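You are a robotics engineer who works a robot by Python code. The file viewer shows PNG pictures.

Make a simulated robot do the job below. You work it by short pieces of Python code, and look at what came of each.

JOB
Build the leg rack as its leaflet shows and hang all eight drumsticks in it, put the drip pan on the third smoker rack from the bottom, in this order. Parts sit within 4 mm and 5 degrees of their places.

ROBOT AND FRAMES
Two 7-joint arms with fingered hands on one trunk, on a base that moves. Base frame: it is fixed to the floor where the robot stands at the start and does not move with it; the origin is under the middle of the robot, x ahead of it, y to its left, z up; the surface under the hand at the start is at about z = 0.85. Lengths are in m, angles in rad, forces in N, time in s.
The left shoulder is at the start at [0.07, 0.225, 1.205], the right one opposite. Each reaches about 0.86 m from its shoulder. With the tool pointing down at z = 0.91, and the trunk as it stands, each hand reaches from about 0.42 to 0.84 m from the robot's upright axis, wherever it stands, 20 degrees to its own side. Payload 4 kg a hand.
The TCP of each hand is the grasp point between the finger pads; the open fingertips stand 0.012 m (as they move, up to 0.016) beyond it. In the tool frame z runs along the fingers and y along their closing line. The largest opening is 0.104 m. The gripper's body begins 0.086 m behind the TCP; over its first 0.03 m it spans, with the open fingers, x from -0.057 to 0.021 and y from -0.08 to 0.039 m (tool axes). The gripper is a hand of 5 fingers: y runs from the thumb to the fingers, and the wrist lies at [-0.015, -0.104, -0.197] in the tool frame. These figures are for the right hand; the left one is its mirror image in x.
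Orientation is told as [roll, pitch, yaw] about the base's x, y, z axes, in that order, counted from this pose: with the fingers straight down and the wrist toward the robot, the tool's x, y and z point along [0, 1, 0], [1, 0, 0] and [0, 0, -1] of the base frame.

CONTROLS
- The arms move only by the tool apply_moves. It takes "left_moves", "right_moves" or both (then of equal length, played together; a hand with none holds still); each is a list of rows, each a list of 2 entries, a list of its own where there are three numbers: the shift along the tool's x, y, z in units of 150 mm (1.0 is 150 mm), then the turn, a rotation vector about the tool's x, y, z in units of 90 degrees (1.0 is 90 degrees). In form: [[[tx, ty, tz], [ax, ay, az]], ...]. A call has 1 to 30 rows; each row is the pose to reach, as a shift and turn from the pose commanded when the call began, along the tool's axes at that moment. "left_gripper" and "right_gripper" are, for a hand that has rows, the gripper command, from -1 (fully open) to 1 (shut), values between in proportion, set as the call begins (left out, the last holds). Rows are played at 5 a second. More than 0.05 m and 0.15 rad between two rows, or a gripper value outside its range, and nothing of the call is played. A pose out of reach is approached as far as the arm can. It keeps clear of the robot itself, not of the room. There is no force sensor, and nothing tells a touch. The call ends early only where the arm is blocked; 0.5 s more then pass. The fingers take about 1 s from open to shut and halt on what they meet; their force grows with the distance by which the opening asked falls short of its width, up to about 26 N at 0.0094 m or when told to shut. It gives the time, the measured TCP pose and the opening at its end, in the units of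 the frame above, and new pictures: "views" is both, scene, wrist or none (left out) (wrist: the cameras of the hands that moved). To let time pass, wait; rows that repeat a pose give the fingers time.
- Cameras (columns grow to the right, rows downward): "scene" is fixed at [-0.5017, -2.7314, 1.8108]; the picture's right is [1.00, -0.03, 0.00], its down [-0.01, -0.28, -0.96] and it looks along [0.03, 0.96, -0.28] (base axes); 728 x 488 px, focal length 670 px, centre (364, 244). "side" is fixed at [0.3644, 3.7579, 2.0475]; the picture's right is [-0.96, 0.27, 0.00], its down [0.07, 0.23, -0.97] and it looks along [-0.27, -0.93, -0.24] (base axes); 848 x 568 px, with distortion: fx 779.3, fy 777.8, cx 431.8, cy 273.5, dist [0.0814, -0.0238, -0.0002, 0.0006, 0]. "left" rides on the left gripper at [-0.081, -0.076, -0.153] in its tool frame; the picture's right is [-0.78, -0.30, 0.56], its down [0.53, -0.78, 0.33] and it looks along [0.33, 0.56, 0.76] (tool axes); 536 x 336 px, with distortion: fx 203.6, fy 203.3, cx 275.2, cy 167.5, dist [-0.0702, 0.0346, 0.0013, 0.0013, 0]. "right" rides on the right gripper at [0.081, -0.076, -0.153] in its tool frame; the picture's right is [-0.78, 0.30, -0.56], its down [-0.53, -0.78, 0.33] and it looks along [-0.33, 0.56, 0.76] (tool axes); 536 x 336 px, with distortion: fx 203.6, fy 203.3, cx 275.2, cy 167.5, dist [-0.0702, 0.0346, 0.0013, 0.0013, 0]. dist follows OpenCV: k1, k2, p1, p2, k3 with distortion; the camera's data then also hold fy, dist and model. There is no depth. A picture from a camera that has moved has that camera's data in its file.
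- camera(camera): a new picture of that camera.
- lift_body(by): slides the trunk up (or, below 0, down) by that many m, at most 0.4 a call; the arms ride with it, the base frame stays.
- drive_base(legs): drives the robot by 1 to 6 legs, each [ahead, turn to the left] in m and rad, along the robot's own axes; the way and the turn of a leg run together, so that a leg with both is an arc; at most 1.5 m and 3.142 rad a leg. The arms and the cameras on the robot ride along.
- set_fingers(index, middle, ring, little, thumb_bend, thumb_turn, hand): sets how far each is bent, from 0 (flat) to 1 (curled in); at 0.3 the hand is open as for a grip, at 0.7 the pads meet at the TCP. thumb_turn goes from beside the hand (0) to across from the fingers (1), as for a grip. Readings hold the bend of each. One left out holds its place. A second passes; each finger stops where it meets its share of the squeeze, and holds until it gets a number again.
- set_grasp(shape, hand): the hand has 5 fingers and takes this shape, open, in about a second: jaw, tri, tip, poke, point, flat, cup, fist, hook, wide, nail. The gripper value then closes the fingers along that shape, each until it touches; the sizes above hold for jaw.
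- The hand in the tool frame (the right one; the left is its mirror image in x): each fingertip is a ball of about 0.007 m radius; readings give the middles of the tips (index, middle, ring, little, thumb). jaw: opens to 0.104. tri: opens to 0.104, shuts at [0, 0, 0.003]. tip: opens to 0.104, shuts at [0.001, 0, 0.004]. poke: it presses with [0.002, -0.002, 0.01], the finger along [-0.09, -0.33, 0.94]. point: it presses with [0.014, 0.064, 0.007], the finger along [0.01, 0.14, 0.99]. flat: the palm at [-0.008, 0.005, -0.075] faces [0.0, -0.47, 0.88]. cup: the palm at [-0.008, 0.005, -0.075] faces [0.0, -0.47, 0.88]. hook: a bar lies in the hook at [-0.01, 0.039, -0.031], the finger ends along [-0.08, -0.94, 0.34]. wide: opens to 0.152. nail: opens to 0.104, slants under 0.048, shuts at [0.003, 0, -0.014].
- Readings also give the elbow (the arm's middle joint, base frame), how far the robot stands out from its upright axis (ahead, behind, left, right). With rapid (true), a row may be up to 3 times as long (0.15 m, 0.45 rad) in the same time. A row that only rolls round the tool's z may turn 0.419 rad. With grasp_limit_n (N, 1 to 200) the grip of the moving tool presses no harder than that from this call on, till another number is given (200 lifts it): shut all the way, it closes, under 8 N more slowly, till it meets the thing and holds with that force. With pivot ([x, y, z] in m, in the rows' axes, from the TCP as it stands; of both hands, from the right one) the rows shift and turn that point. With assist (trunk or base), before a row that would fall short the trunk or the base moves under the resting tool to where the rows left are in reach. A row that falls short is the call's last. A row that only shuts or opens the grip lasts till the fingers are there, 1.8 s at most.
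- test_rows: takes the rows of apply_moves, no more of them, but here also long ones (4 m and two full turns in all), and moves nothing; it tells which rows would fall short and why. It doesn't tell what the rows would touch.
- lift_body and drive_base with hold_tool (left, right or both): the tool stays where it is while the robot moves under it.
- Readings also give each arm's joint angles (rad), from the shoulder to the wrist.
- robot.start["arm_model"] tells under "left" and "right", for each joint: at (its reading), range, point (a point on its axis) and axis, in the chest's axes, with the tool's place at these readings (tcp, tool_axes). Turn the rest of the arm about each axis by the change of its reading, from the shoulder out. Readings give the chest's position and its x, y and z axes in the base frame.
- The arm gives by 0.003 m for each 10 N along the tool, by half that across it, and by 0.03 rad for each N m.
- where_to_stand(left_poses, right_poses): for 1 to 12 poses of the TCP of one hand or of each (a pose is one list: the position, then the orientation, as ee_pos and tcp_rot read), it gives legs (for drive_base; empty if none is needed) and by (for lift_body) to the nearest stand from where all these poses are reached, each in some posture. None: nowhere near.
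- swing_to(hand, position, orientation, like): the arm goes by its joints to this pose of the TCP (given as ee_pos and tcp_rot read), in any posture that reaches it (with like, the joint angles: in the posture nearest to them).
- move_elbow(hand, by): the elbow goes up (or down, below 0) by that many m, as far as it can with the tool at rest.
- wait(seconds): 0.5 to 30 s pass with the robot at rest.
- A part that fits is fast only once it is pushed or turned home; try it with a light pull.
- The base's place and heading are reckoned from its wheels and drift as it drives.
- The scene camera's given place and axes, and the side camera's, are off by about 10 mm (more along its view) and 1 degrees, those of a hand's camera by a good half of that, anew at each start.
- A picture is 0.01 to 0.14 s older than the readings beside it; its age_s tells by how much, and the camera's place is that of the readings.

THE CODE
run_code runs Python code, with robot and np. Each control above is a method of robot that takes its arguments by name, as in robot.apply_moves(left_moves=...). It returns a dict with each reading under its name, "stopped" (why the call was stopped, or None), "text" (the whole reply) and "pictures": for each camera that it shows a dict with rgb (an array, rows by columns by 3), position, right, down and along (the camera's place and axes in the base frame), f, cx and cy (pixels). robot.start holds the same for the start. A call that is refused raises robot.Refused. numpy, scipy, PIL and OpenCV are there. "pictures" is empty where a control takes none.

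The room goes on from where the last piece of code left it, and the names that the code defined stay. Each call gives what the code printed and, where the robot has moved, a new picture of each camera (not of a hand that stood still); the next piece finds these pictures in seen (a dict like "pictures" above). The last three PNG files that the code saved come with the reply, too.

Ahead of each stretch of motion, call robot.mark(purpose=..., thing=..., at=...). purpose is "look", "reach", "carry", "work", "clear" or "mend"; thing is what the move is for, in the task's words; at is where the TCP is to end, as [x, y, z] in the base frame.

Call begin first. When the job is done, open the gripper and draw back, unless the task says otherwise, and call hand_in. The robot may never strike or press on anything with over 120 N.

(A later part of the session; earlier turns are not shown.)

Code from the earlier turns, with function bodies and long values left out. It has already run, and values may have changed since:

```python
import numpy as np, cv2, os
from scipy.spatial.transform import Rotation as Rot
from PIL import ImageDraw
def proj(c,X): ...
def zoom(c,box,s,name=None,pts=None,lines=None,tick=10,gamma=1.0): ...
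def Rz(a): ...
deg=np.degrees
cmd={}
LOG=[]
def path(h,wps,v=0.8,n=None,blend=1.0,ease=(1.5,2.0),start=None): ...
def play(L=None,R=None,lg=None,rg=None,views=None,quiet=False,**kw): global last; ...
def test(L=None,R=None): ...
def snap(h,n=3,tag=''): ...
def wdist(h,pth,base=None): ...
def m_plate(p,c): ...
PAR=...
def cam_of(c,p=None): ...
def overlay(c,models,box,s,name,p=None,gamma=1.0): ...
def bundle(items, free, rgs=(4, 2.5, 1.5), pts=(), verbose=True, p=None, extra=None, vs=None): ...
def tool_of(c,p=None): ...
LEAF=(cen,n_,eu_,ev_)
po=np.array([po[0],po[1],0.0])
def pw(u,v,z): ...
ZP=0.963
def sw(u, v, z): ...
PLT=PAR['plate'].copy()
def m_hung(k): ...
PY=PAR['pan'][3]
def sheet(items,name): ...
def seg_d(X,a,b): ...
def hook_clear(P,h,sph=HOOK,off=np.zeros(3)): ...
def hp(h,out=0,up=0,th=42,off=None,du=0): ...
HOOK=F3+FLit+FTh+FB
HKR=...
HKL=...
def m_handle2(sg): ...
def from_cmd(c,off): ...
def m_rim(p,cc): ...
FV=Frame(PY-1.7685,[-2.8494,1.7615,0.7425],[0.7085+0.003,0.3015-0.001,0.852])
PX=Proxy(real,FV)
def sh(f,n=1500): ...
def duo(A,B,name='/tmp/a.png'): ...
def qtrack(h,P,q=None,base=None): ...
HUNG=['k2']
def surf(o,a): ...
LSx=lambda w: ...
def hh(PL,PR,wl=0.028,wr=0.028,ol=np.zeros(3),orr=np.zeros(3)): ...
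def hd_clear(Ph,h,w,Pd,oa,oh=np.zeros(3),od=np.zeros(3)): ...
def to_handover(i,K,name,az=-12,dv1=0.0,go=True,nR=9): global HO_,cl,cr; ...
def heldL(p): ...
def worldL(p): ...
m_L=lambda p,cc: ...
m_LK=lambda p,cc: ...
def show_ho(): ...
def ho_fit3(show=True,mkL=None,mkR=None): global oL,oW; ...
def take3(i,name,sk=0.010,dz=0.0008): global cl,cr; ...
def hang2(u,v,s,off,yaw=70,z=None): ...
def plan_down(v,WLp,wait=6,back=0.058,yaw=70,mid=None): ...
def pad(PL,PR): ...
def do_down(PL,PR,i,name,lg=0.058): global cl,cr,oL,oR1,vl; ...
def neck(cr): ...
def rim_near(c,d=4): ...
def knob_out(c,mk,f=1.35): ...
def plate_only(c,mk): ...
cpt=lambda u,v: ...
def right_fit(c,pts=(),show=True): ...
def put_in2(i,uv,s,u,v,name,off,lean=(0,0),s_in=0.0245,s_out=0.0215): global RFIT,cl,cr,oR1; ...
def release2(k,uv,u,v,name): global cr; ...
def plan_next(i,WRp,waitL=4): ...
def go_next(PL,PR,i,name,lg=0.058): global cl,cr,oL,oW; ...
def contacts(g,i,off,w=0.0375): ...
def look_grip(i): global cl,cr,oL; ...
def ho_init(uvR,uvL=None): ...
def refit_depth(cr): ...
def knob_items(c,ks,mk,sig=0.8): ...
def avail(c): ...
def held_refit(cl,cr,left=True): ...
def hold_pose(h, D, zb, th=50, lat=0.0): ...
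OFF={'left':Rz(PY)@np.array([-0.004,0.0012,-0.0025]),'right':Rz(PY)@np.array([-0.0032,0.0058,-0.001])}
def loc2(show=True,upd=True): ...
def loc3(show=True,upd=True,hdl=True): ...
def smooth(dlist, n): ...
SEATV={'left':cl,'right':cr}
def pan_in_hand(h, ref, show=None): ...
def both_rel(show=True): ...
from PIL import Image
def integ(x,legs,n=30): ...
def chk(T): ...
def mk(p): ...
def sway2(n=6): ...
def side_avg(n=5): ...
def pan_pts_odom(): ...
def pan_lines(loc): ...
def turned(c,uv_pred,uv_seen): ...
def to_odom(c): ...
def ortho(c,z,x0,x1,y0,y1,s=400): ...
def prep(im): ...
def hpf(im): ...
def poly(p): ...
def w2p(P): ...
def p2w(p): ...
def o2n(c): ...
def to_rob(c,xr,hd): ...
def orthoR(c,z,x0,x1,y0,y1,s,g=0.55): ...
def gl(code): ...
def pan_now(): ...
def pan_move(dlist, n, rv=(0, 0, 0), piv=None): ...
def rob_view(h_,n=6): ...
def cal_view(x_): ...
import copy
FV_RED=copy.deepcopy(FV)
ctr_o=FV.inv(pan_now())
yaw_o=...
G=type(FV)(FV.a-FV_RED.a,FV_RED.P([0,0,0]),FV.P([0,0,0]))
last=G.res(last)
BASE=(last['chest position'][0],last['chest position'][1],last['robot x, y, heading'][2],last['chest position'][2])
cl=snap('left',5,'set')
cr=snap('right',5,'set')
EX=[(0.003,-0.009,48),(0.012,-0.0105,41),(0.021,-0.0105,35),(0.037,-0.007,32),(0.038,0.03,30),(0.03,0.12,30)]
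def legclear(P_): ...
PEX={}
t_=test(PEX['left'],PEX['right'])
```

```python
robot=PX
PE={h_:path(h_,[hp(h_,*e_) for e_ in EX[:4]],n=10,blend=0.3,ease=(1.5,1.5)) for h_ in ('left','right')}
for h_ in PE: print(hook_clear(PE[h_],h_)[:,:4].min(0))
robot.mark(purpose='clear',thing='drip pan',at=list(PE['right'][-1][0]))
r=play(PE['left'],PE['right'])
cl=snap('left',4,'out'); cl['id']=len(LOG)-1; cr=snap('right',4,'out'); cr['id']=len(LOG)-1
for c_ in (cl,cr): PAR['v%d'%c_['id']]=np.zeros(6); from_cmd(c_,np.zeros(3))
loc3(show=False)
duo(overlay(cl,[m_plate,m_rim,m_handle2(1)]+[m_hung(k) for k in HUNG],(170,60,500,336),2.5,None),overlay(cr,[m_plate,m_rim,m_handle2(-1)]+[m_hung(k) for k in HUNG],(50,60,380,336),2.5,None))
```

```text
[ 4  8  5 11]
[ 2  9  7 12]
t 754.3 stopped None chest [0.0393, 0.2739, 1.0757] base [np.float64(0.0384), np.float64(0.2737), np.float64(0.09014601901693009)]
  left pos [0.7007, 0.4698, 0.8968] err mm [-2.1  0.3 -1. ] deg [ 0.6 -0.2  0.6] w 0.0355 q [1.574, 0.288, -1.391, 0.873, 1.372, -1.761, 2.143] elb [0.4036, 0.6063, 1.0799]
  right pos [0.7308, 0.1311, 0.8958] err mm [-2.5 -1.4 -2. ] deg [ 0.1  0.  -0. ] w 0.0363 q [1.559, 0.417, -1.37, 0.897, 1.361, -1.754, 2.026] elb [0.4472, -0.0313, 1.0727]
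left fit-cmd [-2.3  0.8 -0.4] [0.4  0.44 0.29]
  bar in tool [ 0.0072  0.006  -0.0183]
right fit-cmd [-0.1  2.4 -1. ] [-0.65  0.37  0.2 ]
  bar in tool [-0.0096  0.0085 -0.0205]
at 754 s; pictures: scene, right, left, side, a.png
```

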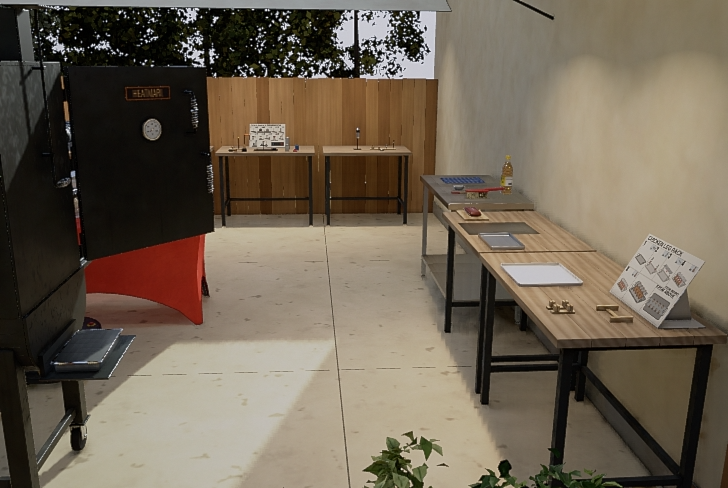

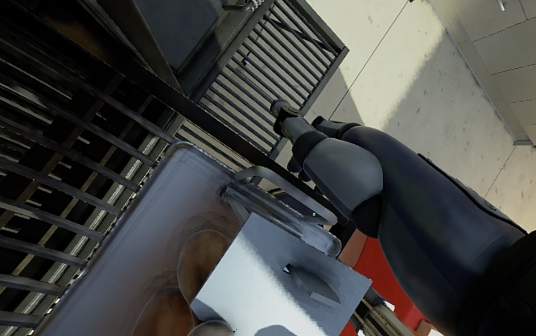

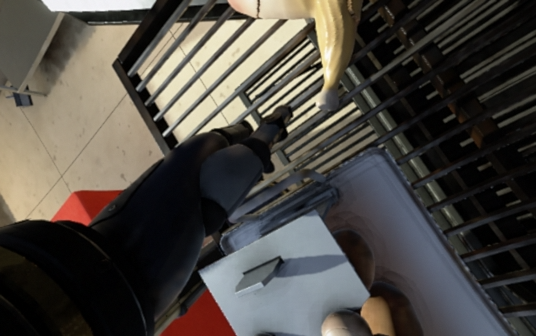

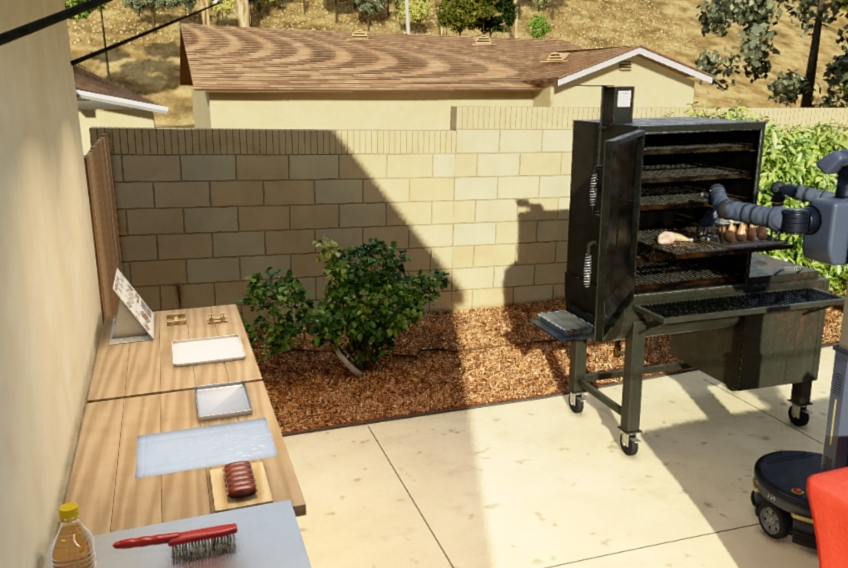

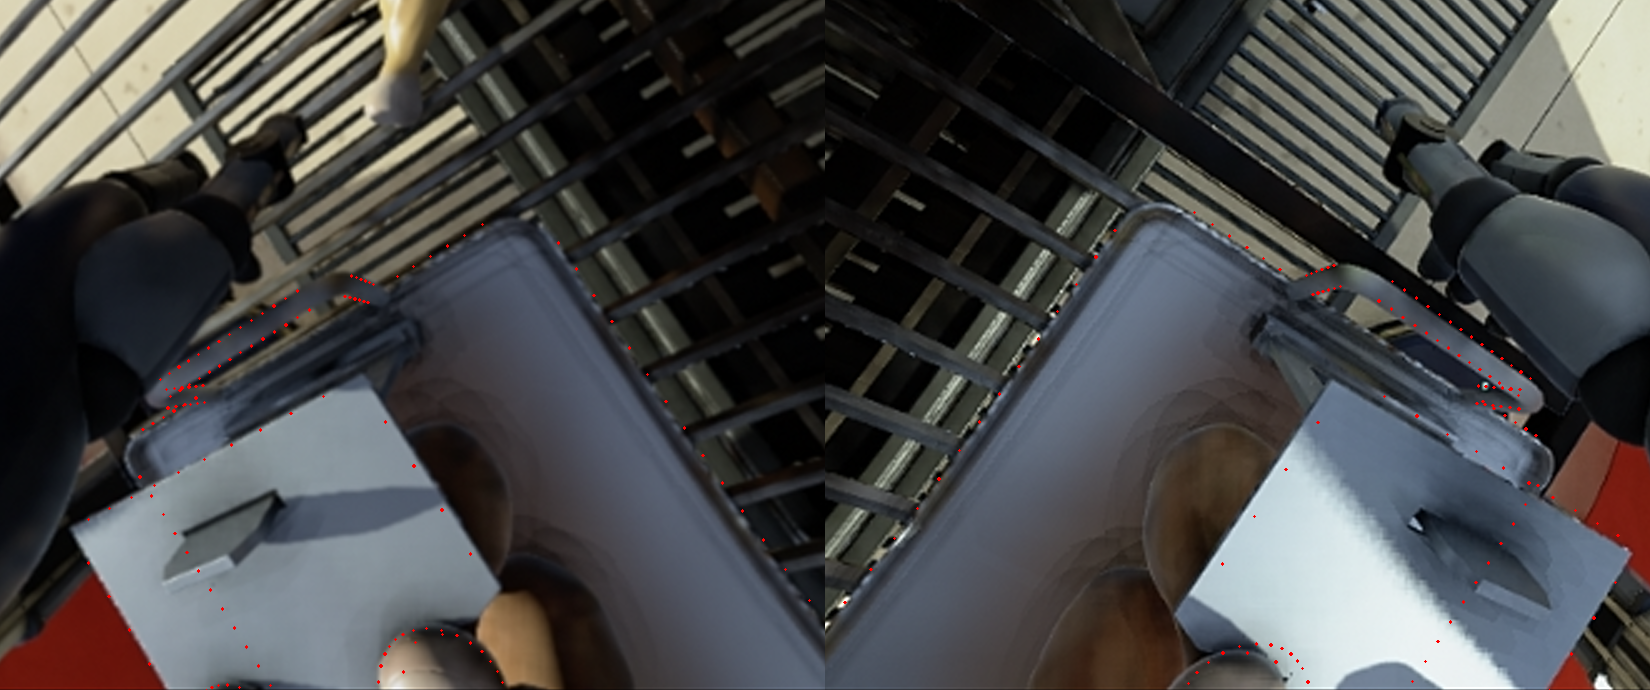

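```python
robot=PX
KN=np.array([sw(PAR[k][0],PAR[k][1],ZP+0.012) for k in sorted(HUNG)]); print(sorted(HUNG))
for du_,up_,th_,out_ in [(0,0.12,30,0.03),(-0.04,0.13,45,0.01),(-0.07,0.13,45,0.01),(-0.07,0.12,50,0.0),(-0.1,0.13,50,0.0)]:
    o_=[]
    for c_,mk_ in ((cl,HKL),(cr,HKR)):
        d_=dict(c_); d_['cmd']=hp(c_['h'],out_,up_,th_,du=du_); d_['id']=9999; from_cmd(d_,np.zeros(3)); uv=proj(cam_of(d_),KN)
        mk2=mk_(uv) if callable(mk_) else None
        o_.append([tuple(int(a_) for a_ in u_) for u_ in uv])
    print((du_,up_,th_,out_)); print('  L',o_[0]); print('  R',o_[1])
print(type(HKL),getattr(HKL,'shape',None))
```

```text
['k0', 'k1', 'k2', 'k3', 'k4', 'k5', 'k6', 'k7']
(0, 0.12, 30, 0.03)
  L [(457, 409), (410, 340), (375, 283), (341, 234), (393, 410), (358, 351), (326, 302), (296, 255)]
  R [(212, 236), (178, 289), (136, 348), (88, 422), (258, 259), (226, 308), (194, 359), (154, 424)]
(-0.04, 0.13, 45, 0.01)
  L [(429, 288), (405, 255), (381, 217), (353, 179), (386, 301), (364, 271), (338, 239), (311, 203)]
  R [(200, 178), (172, 220), (143, 257), (121, 290), (243, 205), (213, 241), (188, 274), (163, 305)]
(-0.07, 0.13, 45, 0.01)
  L [(454, 281), (429, 246), (405, 205), (376, 166), (407, 295), (384, 263), (359, 229), (331, 191)]
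  R [(176, 164), (148, 208), (119, 247), (96, 283), (222, 192), (192, 231), (167, 265), (143, 298)]
(-0.07, 0.12, 50, 0.0)
  L [(441, 264), (419, 233), (398, 195), (370, 156), (397, 279), (377, 250), (352, 219), (324, 182)]
  R [(183, 154), (156, 196), (128, 233), (109, 265), (230, 184), (199, 220), (175, 253), (152, 281)]
(-0.1, 0.13, 50, 0.0)
  L [(460, 250), (439, 217), (418, 178), (392, 138), (414, 265), (395, 236), (371, 204), (345, 166)]
  R [(161, 135), (135, 179), (109, 217), (90, 250), (209, 166), (180, 204), (157, 238), (135, 267)]
<class 'numpy.ndarray'> (336, 536)
at 754 s; pictures: none, as the robot has not moved
```

```python
robot=PX
PE={}
for h_ in ('left','right'):
    PE[h_]=path(h_,[hp(h_,0.039,0.035,31),hp(h_,0.034,0.09,36,du=-0.03),hp(h_,0.014,0.135,45,du=-0.07)],n=9,ease=(2,2))
    print(hook_clear(PE[h_],h_)[:,:4].T.tolist(),wdist(h_,PE[h_]).max().round(3))
t_=test(PE['left'],PE['right']); tx=t_ if isinstance(t_,str) else t_['text']; assert tx.startswith('every row is in reach'),tx
assert min(hook_clear(PE[h_],h_)[:,:4].min() for h_ in PE)>=9
robot.mark(purpose='clear',thing='drip pan',at=list(PE['right'][-1][0]))
r=play(PE['left'],PE['right'])
cl=snap('left',6,'top'); cl['id']=len(LOG)-1; cr=snap('right',6,'top'); cr['id']=len(LOG)-1
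for c_ in (cl,cr): PAR['v%d'%c_['id']]=np.zeros(6); from_cmd(c_,OFF[c_['h']])
loc3(show=False,hdl=False)
duo(overlay(cl,[m_plate,m_rim]+[m_hung(k) for k in HUNG],(270,90,510,336),3.4,None),overlay(cr,[m_plate,m_rim]+[m_hung(k) for k in HUNG],(50,90,290,336),3.4,None))
```

```text
[[12, 11, 22, 41, 59, 74, 90, 103, 108], [22, 25, 35, 51, 64, 78, 94, 106, 111], [27, 36, 35, 30, 29, 36, 49, 59, 63], [29, 48, 69, 89, 107, 123, 137, 148, 151]] 0.6
[[12, 11, 22, 41, 59, 74, 90, 103, 108], [22, 25, 35, 51, 64, 78, 94, 106, 111], [28, 36, 35, 31, 30, 37, 49, 59, 63], [29, 48, 69, 89, 107, 123, 137, 148, 151]] 0.595
t 756.6 stopped None chest [0.039, 0.2739, 1.0753] base [np.float64(0.0384), np.float64(0.2737), np.float64(0.09014601901693009)]
  left pos [0.6318, 0.4367, 1.0517] err mm [-3.3 -3.8 -0.1] deg [ 1.  -0.1  0.7] w 0.0355 q [1.806, 0.463, -1.354, 1.171, 1.738, -1.857, 2.361] elb [0.3701, 0.6585, 1.1476]
  right pos [0.6575, 0.1492, 1.0493] err mm [-4.   0.2 -2.5] deg [-0.1 -0.2 -0.3] w 0.0363 q [1.836, 0.602, -1.422, 1.183, 1.782, -1.847, 2.222] elb [0.4108, -0.0884, 1.1509]
left fit-cmd [-1.7  0.1 -1. ] [0.33 0.45 0.39]
  bar in tool [-0.0635  0.1255  0.0733]
right fit-cmd [-3.7  1.4 -2.4] [-0.15 -0.16 -0.25]
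  bar in tool [0.064  0.1264 0.0711]
at 757 s; pictures: scene, right, left, side, a.png
```

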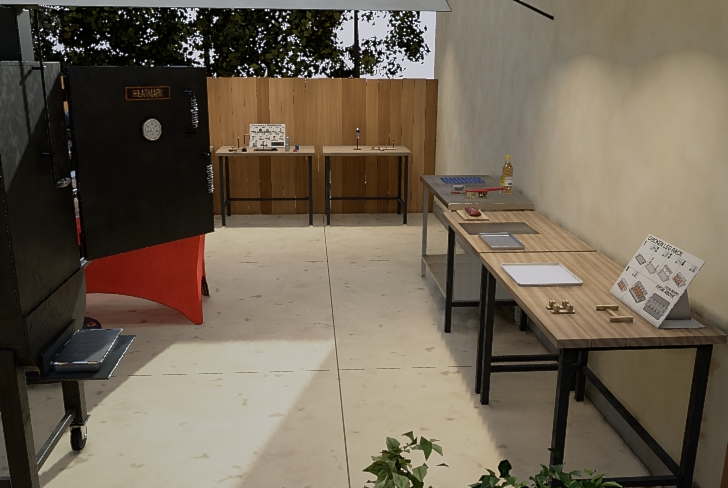

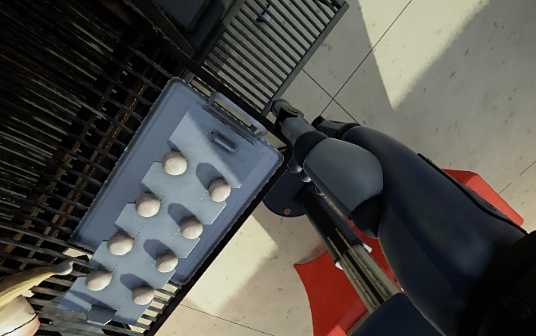

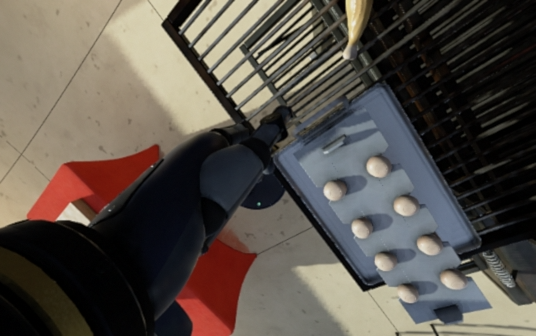

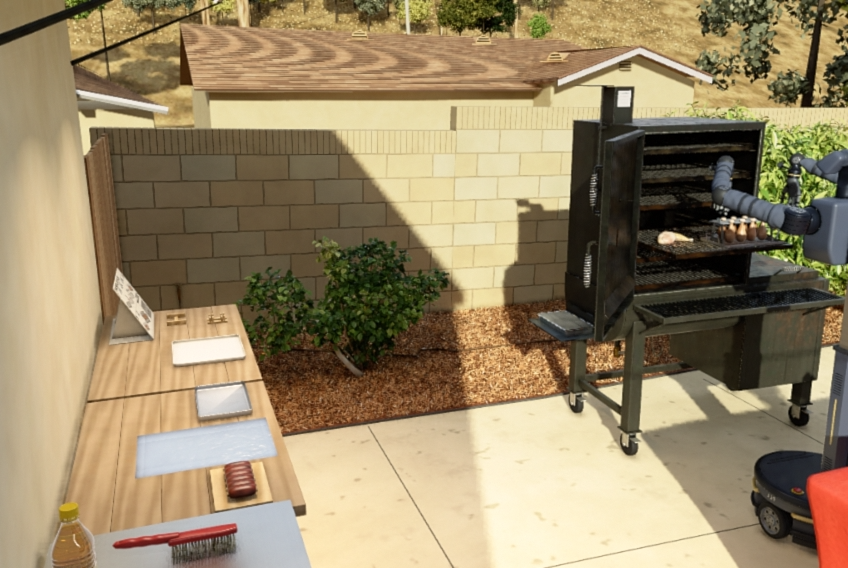

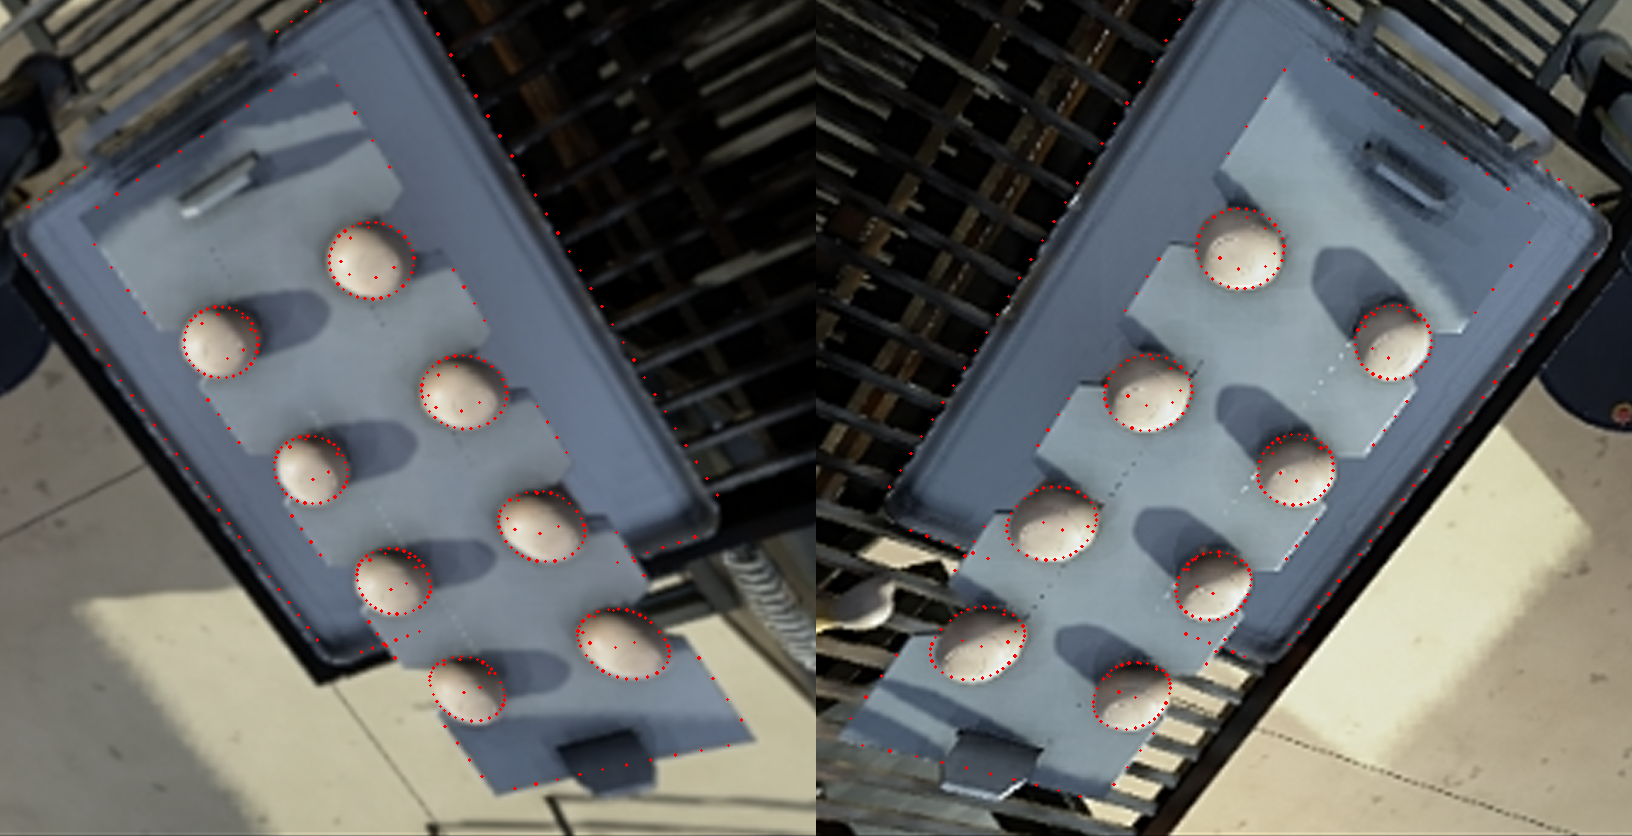

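```python
robot=PX
K_OLD={k:PAR[k].copy() for k in HUNG}; sh(bundle)
it_=[]
for c_,mk_ in ((cl,HKL),(cr,HKR)): it_+=plate_only(c_,mk_)+[(c_,m_hung(k),'nrb','out',3,1.5,mk_) for k in HUNG]
bundle(it_,['v%d'%cl['id'],'v%d'%cr['id']]+sorted(HUNG),rgs=(3,2,1.5),vs=np.array([.003]*3+[.008]*3),verbose=False)
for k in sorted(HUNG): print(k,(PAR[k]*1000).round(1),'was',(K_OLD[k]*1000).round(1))
```

```text
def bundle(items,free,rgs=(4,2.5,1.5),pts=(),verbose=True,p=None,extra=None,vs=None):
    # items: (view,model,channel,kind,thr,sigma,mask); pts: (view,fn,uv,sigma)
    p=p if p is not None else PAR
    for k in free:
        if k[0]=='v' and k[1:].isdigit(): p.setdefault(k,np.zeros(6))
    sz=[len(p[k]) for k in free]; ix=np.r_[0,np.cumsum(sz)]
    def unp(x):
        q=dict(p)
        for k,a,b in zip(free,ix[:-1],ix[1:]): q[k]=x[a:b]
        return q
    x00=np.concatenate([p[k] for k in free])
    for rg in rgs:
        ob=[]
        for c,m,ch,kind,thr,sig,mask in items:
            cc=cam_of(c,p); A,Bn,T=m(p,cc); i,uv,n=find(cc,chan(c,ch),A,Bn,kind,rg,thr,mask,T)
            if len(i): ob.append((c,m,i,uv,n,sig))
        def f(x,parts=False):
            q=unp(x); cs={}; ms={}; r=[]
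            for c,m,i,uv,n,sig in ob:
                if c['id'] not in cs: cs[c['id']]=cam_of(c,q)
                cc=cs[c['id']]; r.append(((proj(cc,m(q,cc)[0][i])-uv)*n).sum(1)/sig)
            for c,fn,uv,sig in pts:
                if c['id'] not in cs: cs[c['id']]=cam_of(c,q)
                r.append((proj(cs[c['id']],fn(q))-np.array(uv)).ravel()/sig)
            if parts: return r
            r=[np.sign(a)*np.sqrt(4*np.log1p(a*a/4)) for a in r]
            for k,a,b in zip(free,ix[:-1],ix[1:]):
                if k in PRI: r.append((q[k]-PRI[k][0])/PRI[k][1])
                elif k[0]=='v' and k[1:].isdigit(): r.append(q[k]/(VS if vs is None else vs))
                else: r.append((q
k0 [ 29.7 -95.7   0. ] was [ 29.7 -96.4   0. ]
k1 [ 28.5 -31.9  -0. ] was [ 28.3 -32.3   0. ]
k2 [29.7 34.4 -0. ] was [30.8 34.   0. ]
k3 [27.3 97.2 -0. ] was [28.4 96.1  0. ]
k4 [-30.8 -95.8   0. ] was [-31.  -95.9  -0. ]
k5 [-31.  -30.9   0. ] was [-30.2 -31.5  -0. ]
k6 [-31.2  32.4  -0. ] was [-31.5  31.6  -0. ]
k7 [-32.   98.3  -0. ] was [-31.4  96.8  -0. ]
at 757 s; pictures: none, as the robot has not moved
```

```python
robot=PX
SETV=[x_ for x_ in LOG[-12:] if x_.get('tag')=='set']; print([(x_['h'],x_['id']) for x_ in SETV])
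def fitk(views,ch='nrb',kind='out',thr=3):
    for k in HUNG: PAR[k]=K_OLD[k].copy()
    def its():
        it_=[]
        for c_ in views:
            mk_=HKL if c_['h']=='left' else HKR; it_+=plate_only(c_,mk_)[:3]+[(c_,m_hung(k),ch,kind,thr,1.0,mk_) for k in HUNG]
        return it_
    for rg_ in ((3,2),(1.5,)): bundle(its(),['v%d'%c_['id'] for c_ in views]+sorted(HUNG),rgs=rg_,vs=np.array([.005]*3+[.015]*3),verbose=False)
    print('  '.join('%s %.1f %.1f'%(k,PAR[k][0]*1000,PAR[k][1]*1000) for k in sorted(HUNG)))
fitk([cl,cr]); fitk(SETV); fitk([cl,cr]+SETV)
def ortho_pl(c_,z_,s_=4500,u0=-0.06,u1=0.06,v0=-0.175,v1=0.175):
    cc_=cam_of(c_); U_,V_=np.meshgrid(np.arange(u1,u0,-1/s_),np.arange(v1,v0,-1/s_),indexing='ij'); X_=sw(0,0,z_)+np.stack([U_,V_,0*U_],-1)@Rz(PLT[3]).T; uv=proj(cc_,X_).astype(np.float32)
    I_=Image.fromarray((255*(cv2.remap(c_['rgb'],uv[...,0],uv[...,1],cv2.INTER_CUBIC)/255.)**0.8).astype(np.uint8)); D_=ImageDraw.Draw(I_,'RGBA')
    for a_ in (0.029,-0.029):
        for b_ in (-0.096,-0.032,0.032,0.096):
            x_,y_=(v1-b_)*s_,(u1-a_)*s_; D_.line([(x_-8,y_),(x_+8,y_)],fill=(255,0,0,255)); D_.line([(x_,y_-8),(x_,y_+8)],fill=(255,0,0,255)); r_=0.0135*s_; D_.ellipse([x_-r_,y_-r_,x_+r_,y_+r_],outline=(255,0,0,160))
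    return I_
ims=[ortho_pl(c_,ZP+0.0075) for c_ in (cl,cr)]
im=Image.new('RGB',(ims[0].width,ims[0].height*len(ims)))
for j,I_ in enumerate(ims): im.paste(I_,(0,j*ims[0].height))
im.save('/tmp/a.png'); print(PAR['kf'],PLT)
```

```text
[('left', 309), ('right', 310)]
k0 29.5 -96.8  k1 28.4 -33.0  k2 29.6 33.3  k3 27.1 96.0  k4 -31.0 -97.1  k5 -31.2 -32.2  k6 -31.4 31.0  k7 -32.3 96.9
k0 30.2 -95.2  k1 29.4 -29.6  k2 29.6 32.2  k3 27.6 94.8  k4 -31.5 -95.5  k5 -29.9 -29.4  k6 -31.9 30.0  k7 -32.0 95.6
k0 29.6 -96.9  k1 28.6 -32.8  k2 29.6 33.3  k3 27.2 96.0  k4 -31.3 -97.4  k5 -31.2 -32.3  k6 -31.5 31.0  k7 -32.2 96.7
[ 1.015  -0.0005  1.02  ] [0.7104 0.301  0.963  0.0853 0.     0.    ]
at 757 s; pictures: a.png
```

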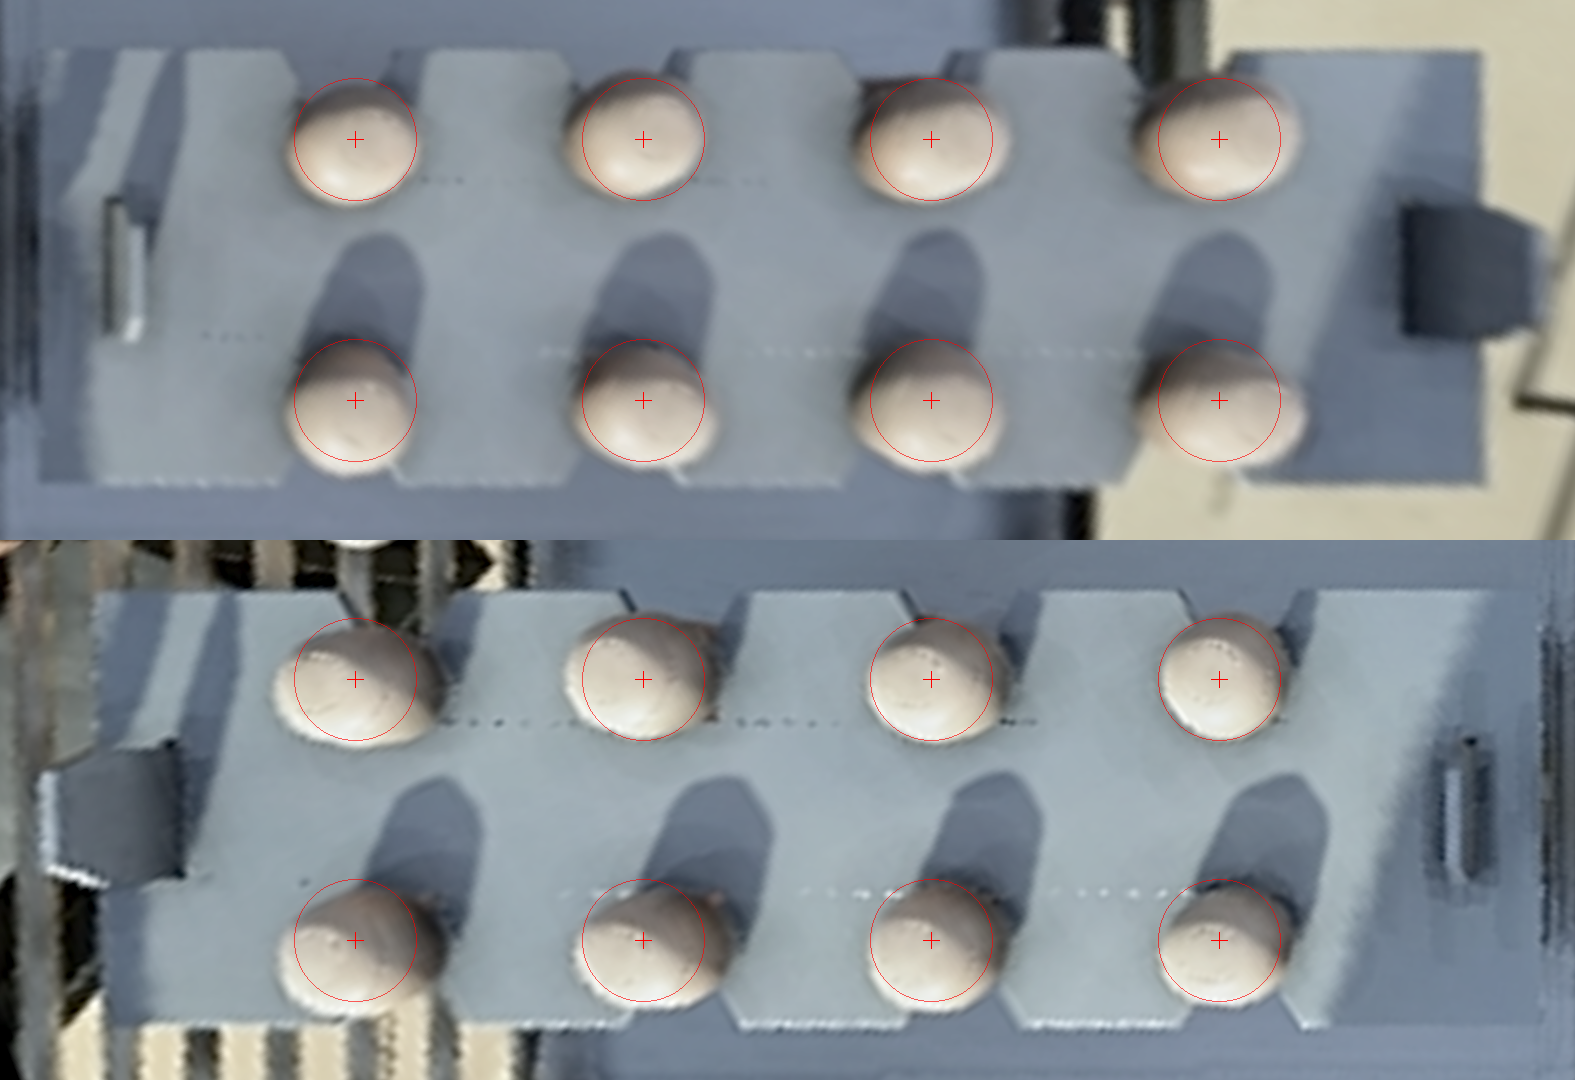

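```python
robot=PX
print([(i,x_['h'][0],x_.get('tag')) for i,x_ in enumerate(LOG[:60])])
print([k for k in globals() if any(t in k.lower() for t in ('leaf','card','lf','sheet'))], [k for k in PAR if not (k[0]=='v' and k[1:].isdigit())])
import os; print([f_ for f_ in os.listdir('/tmp') if f_.endswith('.png')][:80])
```

```text
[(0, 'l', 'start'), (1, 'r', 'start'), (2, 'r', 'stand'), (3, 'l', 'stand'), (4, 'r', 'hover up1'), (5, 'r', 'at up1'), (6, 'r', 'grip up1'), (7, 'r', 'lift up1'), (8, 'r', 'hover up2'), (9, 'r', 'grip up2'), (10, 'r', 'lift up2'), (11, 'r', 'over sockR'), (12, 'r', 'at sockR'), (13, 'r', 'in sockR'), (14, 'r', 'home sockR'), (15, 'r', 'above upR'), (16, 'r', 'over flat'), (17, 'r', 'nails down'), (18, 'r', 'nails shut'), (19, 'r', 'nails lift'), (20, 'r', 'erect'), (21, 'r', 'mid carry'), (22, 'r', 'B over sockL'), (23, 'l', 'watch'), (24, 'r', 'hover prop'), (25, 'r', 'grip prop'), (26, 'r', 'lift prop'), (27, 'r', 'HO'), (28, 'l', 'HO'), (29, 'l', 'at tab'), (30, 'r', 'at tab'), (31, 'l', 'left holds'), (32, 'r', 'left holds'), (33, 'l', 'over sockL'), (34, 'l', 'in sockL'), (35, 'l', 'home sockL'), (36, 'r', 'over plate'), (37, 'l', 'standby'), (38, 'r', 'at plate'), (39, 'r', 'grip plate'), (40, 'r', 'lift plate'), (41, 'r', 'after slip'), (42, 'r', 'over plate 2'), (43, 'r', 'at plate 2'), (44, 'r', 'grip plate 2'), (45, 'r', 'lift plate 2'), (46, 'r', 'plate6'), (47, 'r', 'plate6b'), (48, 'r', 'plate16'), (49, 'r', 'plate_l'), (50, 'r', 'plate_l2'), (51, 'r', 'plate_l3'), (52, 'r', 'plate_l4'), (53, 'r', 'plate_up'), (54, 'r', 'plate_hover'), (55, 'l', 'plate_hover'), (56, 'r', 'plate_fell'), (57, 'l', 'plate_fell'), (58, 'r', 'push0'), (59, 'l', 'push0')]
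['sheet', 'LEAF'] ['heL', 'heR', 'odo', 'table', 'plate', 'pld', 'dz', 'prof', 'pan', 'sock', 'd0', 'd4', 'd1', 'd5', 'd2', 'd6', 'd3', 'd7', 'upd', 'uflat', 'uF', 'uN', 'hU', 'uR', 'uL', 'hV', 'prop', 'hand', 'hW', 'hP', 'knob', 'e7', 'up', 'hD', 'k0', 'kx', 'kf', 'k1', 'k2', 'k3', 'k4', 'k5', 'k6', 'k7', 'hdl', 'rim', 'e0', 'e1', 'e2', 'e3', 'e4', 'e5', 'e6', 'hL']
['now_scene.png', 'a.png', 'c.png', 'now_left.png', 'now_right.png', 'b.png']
at 757 s; pictures: none, as the robot has not moved
```

```python
robot=PX
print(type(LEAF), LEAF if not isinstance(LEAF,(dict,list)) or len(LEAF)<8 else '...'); 
try: sh(sheet)
except Exception as e_: print(e_)
e_=np.array([0.139,0,0.262]); e_/=np.linalg.norm(e_); O_=pw(-0.075,-0.2535,0.853); E1=Rz(PY)@[0,-1,0]; E2=Rz(PY)@e_; NN=np.cross(E1,E2)
res_=[]
for i,c_ in enumerate(LOG[:165]):
    if c_['h'] not in ('left','right') or c_.get('tag')=='start': continue
    X_=O_+0.33*E1+0.08*E2; c_.setdefault('id',i); cc_=cam_of(c_); v_=X_-cc_['position']
    if v_@cc_['along']/np.linalg.norm(v_)<0.55 or v_@NN>0: continue
    uv=proj(cc_,np.array([X_,X_+0.01*E1,X_+0.01*E2]))
    if 30<uv[0,0]<506 and 25<uv[0,1]<311: res_.append((np.linalg.svd(uv[1:]-uv[0])[1][1].round(2),i,c_['h'][0],c_.get('tag'),uv[0].round(0).tolist()))
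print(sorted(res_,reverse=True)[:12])
```

```text
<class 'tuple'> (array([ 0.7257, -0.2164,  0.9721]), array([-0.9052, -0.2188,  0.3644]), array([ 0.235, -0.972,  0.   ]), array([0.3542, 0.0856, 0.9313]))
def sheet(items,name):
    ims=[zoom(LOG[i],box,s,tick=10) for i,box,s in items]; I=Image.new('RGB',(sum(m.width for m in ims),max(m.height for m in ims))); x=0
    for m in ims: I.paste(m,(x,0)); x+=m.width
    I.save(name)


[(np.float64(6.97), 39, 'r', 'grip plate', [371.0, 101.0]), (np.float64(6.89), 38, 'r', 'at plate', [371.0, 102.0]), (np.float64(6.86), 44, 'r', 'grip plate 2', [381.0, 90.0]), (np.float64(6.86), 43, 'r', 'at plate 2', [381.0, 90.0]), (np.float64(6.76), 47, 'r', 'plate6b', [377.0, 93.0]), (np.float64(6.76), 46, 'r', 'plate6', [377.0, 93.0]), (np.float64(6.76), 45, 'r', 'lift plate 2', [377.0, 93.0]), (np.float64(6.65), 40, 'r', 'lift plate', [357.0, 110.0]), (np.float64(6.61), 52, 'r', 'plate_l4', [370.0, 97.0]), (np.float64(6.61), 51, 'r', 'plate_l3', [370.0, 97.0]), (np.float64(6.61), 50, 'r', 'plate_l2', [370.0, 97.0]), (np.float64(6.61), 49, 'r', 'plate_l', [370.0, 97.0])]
at 757 s; pictures: none, as the robot has not moved
```

```python
robot=PX
LO,LN,L1,L2=LEAF
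def leaf_img(i,a0,a1,b0,b1,s_):
    cc_=cam_of(LOG[i]); A_,B_=np.meshgrid(np.arange(a0,a1,1/s_),np.arange(b1,b0,-1/s_)); X_=LO+A_[...,None]*L1+B_[...,None]*L2; uv=proj(cc_,X_).astype(np.float32); return cv2.remap(LOG[i]['rgb'],uv[...,0],uv[...,1],cv2.INTER_CUBIC)
ims=[leaf_img(i,-0.25,0.3,-0.15,0.2,1500) for i in (39,44,36,42)]
Image.fromarray(np.vstack([np.hstack(ims[:2]),np.hstack(ims[2:])])).save('/tmp/a.png')
```

```text
at 757 s; pictures: a.png
```

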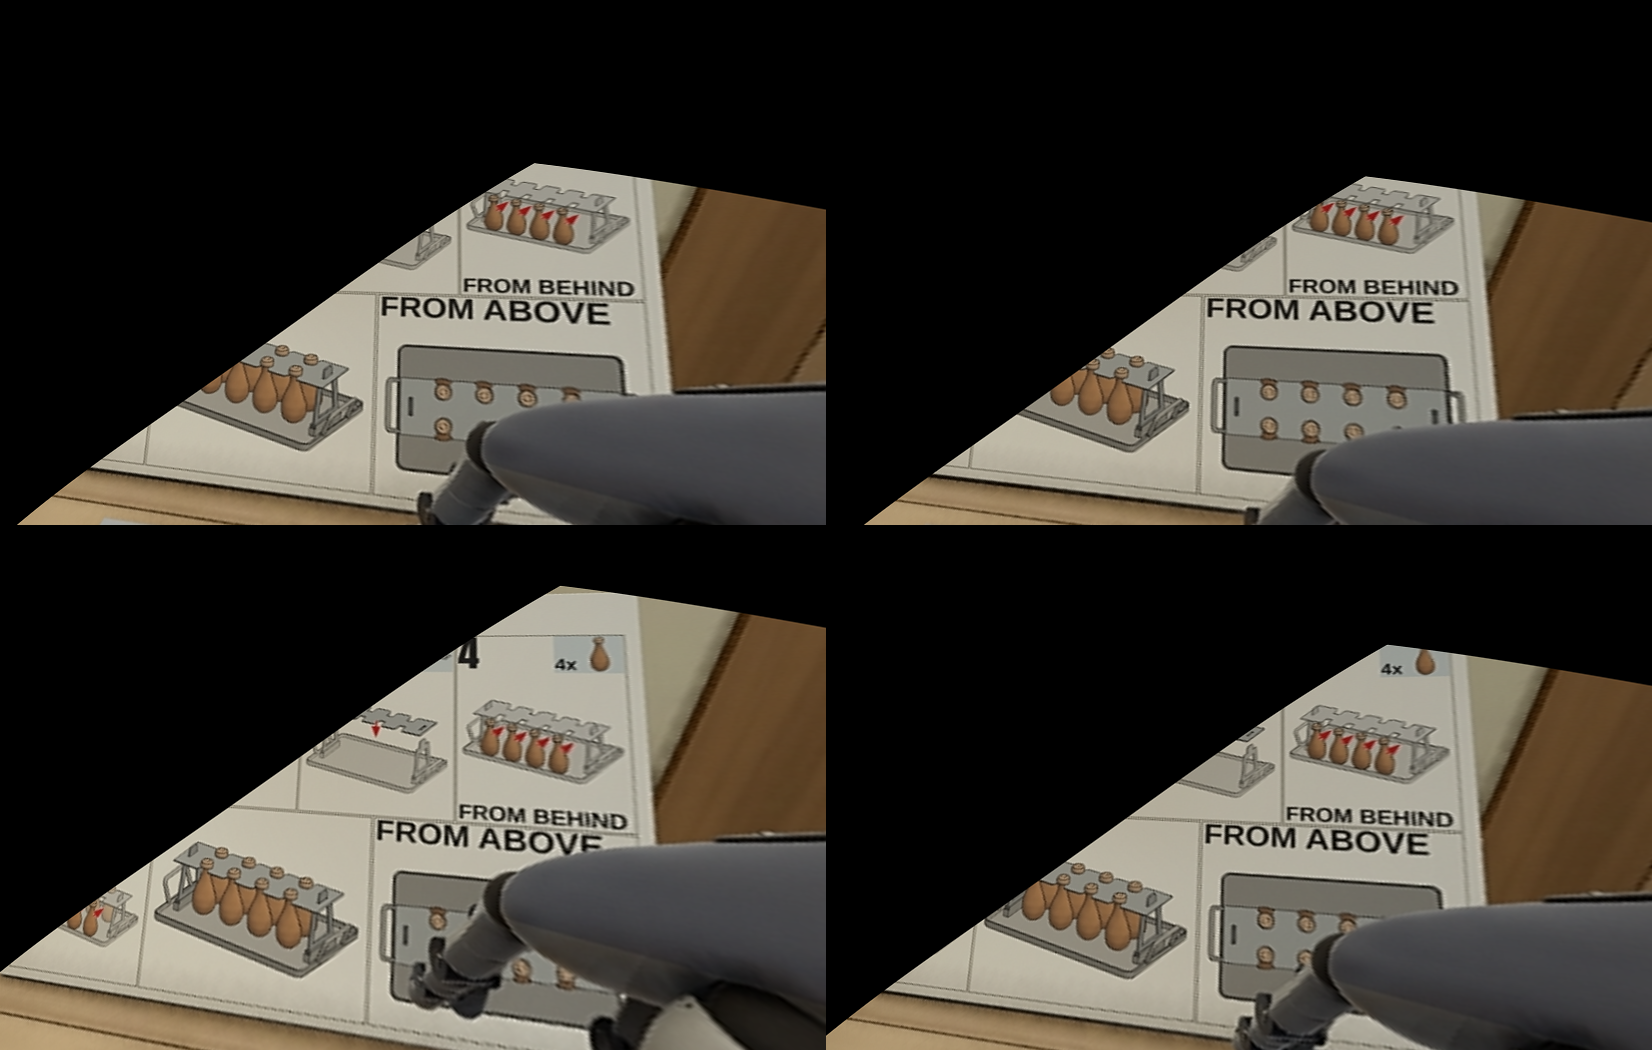

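```python
robot=PX
import cv2
ref_=leaf_img(47,0.0,0.19,-0.125,-0.02,8000).astype(np.float32); acc_=[ref_]
g0_=cv2.cvtColor(ref_,cv2.COLOR_RGB2GRAY); m_=np.zeros(g0_.shape,np.uint8); m_[30:520,30:1100]=1
for i in (43,44,45,46,48,49,50,51,52):
    im_=leaf_img(i,0.0,0.19,-0.125,-0.02,8000).astype(np.float32); Wm=np.eye(2,3,dtype=np.float32)
    try:
        cc2,Wm=cv2.findTransformECC(cv2.cvtColor(im_,cv2.COLOR_RGB2GRAY),g0_,Wm,cv2.MOTION_AFFINE,(3,60,1e-5),m_,9); print(i,round(cc2,3),end='; ')
        if cc2>0.95: acc_.append(cv2.warpAffine(im_,Wm,g0_.shape[::-1],flags=cv2.INTER_CUBIC))
    except Exception as e2: print(i,'x',end='; ')
LF_=np.clip(np.mean(acc_,0)*1.25,0,255).astype(np.uint8)
zoom(LF_,(0,0,1520,840),1,'/tmp/a.png',tick=50)
```

```text
43 0.988; 44 0.988; 45 0.99; 46 0.99; 48 0.955; 49 0.954; 50 0.953; 51 0.953; 52 0.953;
at 757 s; pictures: a.png
```

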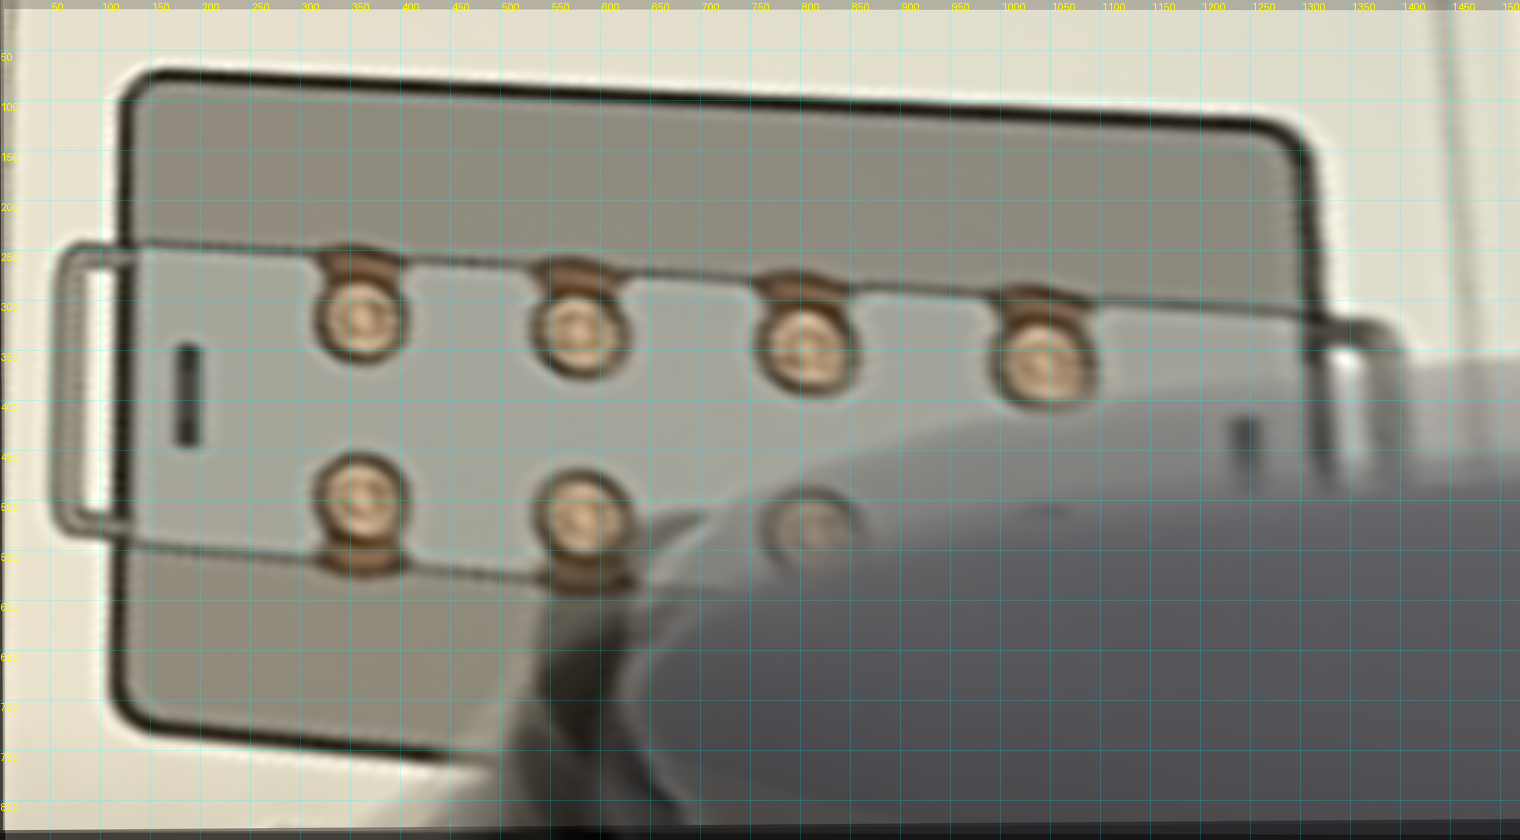

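```python
robot=PX
PE={}
for h_ in ('left','right'):
    PE[h_]=path(h_,[hp(h_,0.03,0.145,45,du=-0.16),hp(h_,0.05 if h_=='left' else 0.0,0.12,42,du=-0.28)],n=8,ease=(2,2))
    Q_,E_,EL_=qtrack(h_,PE[h_]); print(hook_clear(PE[h_],h_)[:,:4].min(0),Q_[-1].round(2),E_.max().round(4))
t_=test(PE['left'],PE['right']); tx=t_ if isinstance(t_,str) else t_['text']; assert tx.startswith('every row is in reach'),tx
robot.mark(purpose='clear',thing='drip pan',at=list(PE['right'][-1][0]))
r=play(PE['left'],PE['right'],lg=-1,rg=-1)
print({k:last[k] for k in last if 'shape' in k or 'width' in k or 'bend' in k})
S9=side_avg(8); S9['h']='side'
zoom(S9,(640,150,848,290),7,'/tmp/b.png',gamma=0.7,tick=0)
cl=snap('left',6,'end'); cl['id']=len(LOG)-1; cr=snap('right',6,'end'); cr['id']=len(LOG)-1
duo(zoom(cl,(330,0,536,260),3.4,tick=0),zoom(cr,(0,0,220,260),3.4,tick=0))
```

```text
[111 114  67 146] [ 1.81  0.9  -1.24  2.08  2.   -1.85  2.86] 0.0002
[111 114  67 146] [ 1.89  0.97 -1.33  2.08  2.02 -1.82  2.79] 0.0002
t 758.6 stopped None chest [0.0394, 0.2738, 1.0761] base [np.float64(0.0384), np.float64(0.2737), np.float64(0.09014601901693009)]
  left pos [0.4213, 0.4509, 1.0308] err mm [-1.5 -6.3 -3.2] deg [ 0.6 -0.3  0.7] w 0.0397 q [2.005, 0.911, -1.484, 2.094, 2.044, -1.724, 2.836] elb [0.262, 0.7695, 1.1687]
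  right pos [0.4487, 0.1429, 1.0315] err mm [-2.4 -1.4 -2.5] deg [-0.1  0.1 -0.1] w 0.04 q [1.943, 0.977, -1.414, 2.091, 2.03, -1.777, 2.77] elb [0.3349, -0.1864, 1.1514]
{'left_gripper_width': 0.0397, 'left_shape': 'hook', 'left_bend': [0.59, 0.52, 0.58, 0.67, 0.74, 0.14], 'right_gripper_width': 0.04, 'right_shape': 'hook', 'right_bend': [0.6, 0.52, 0.58, 0.68, 0.78, 0.13]}
at 759 s; pictures: scene, right, left, side, b.png, a.png
```

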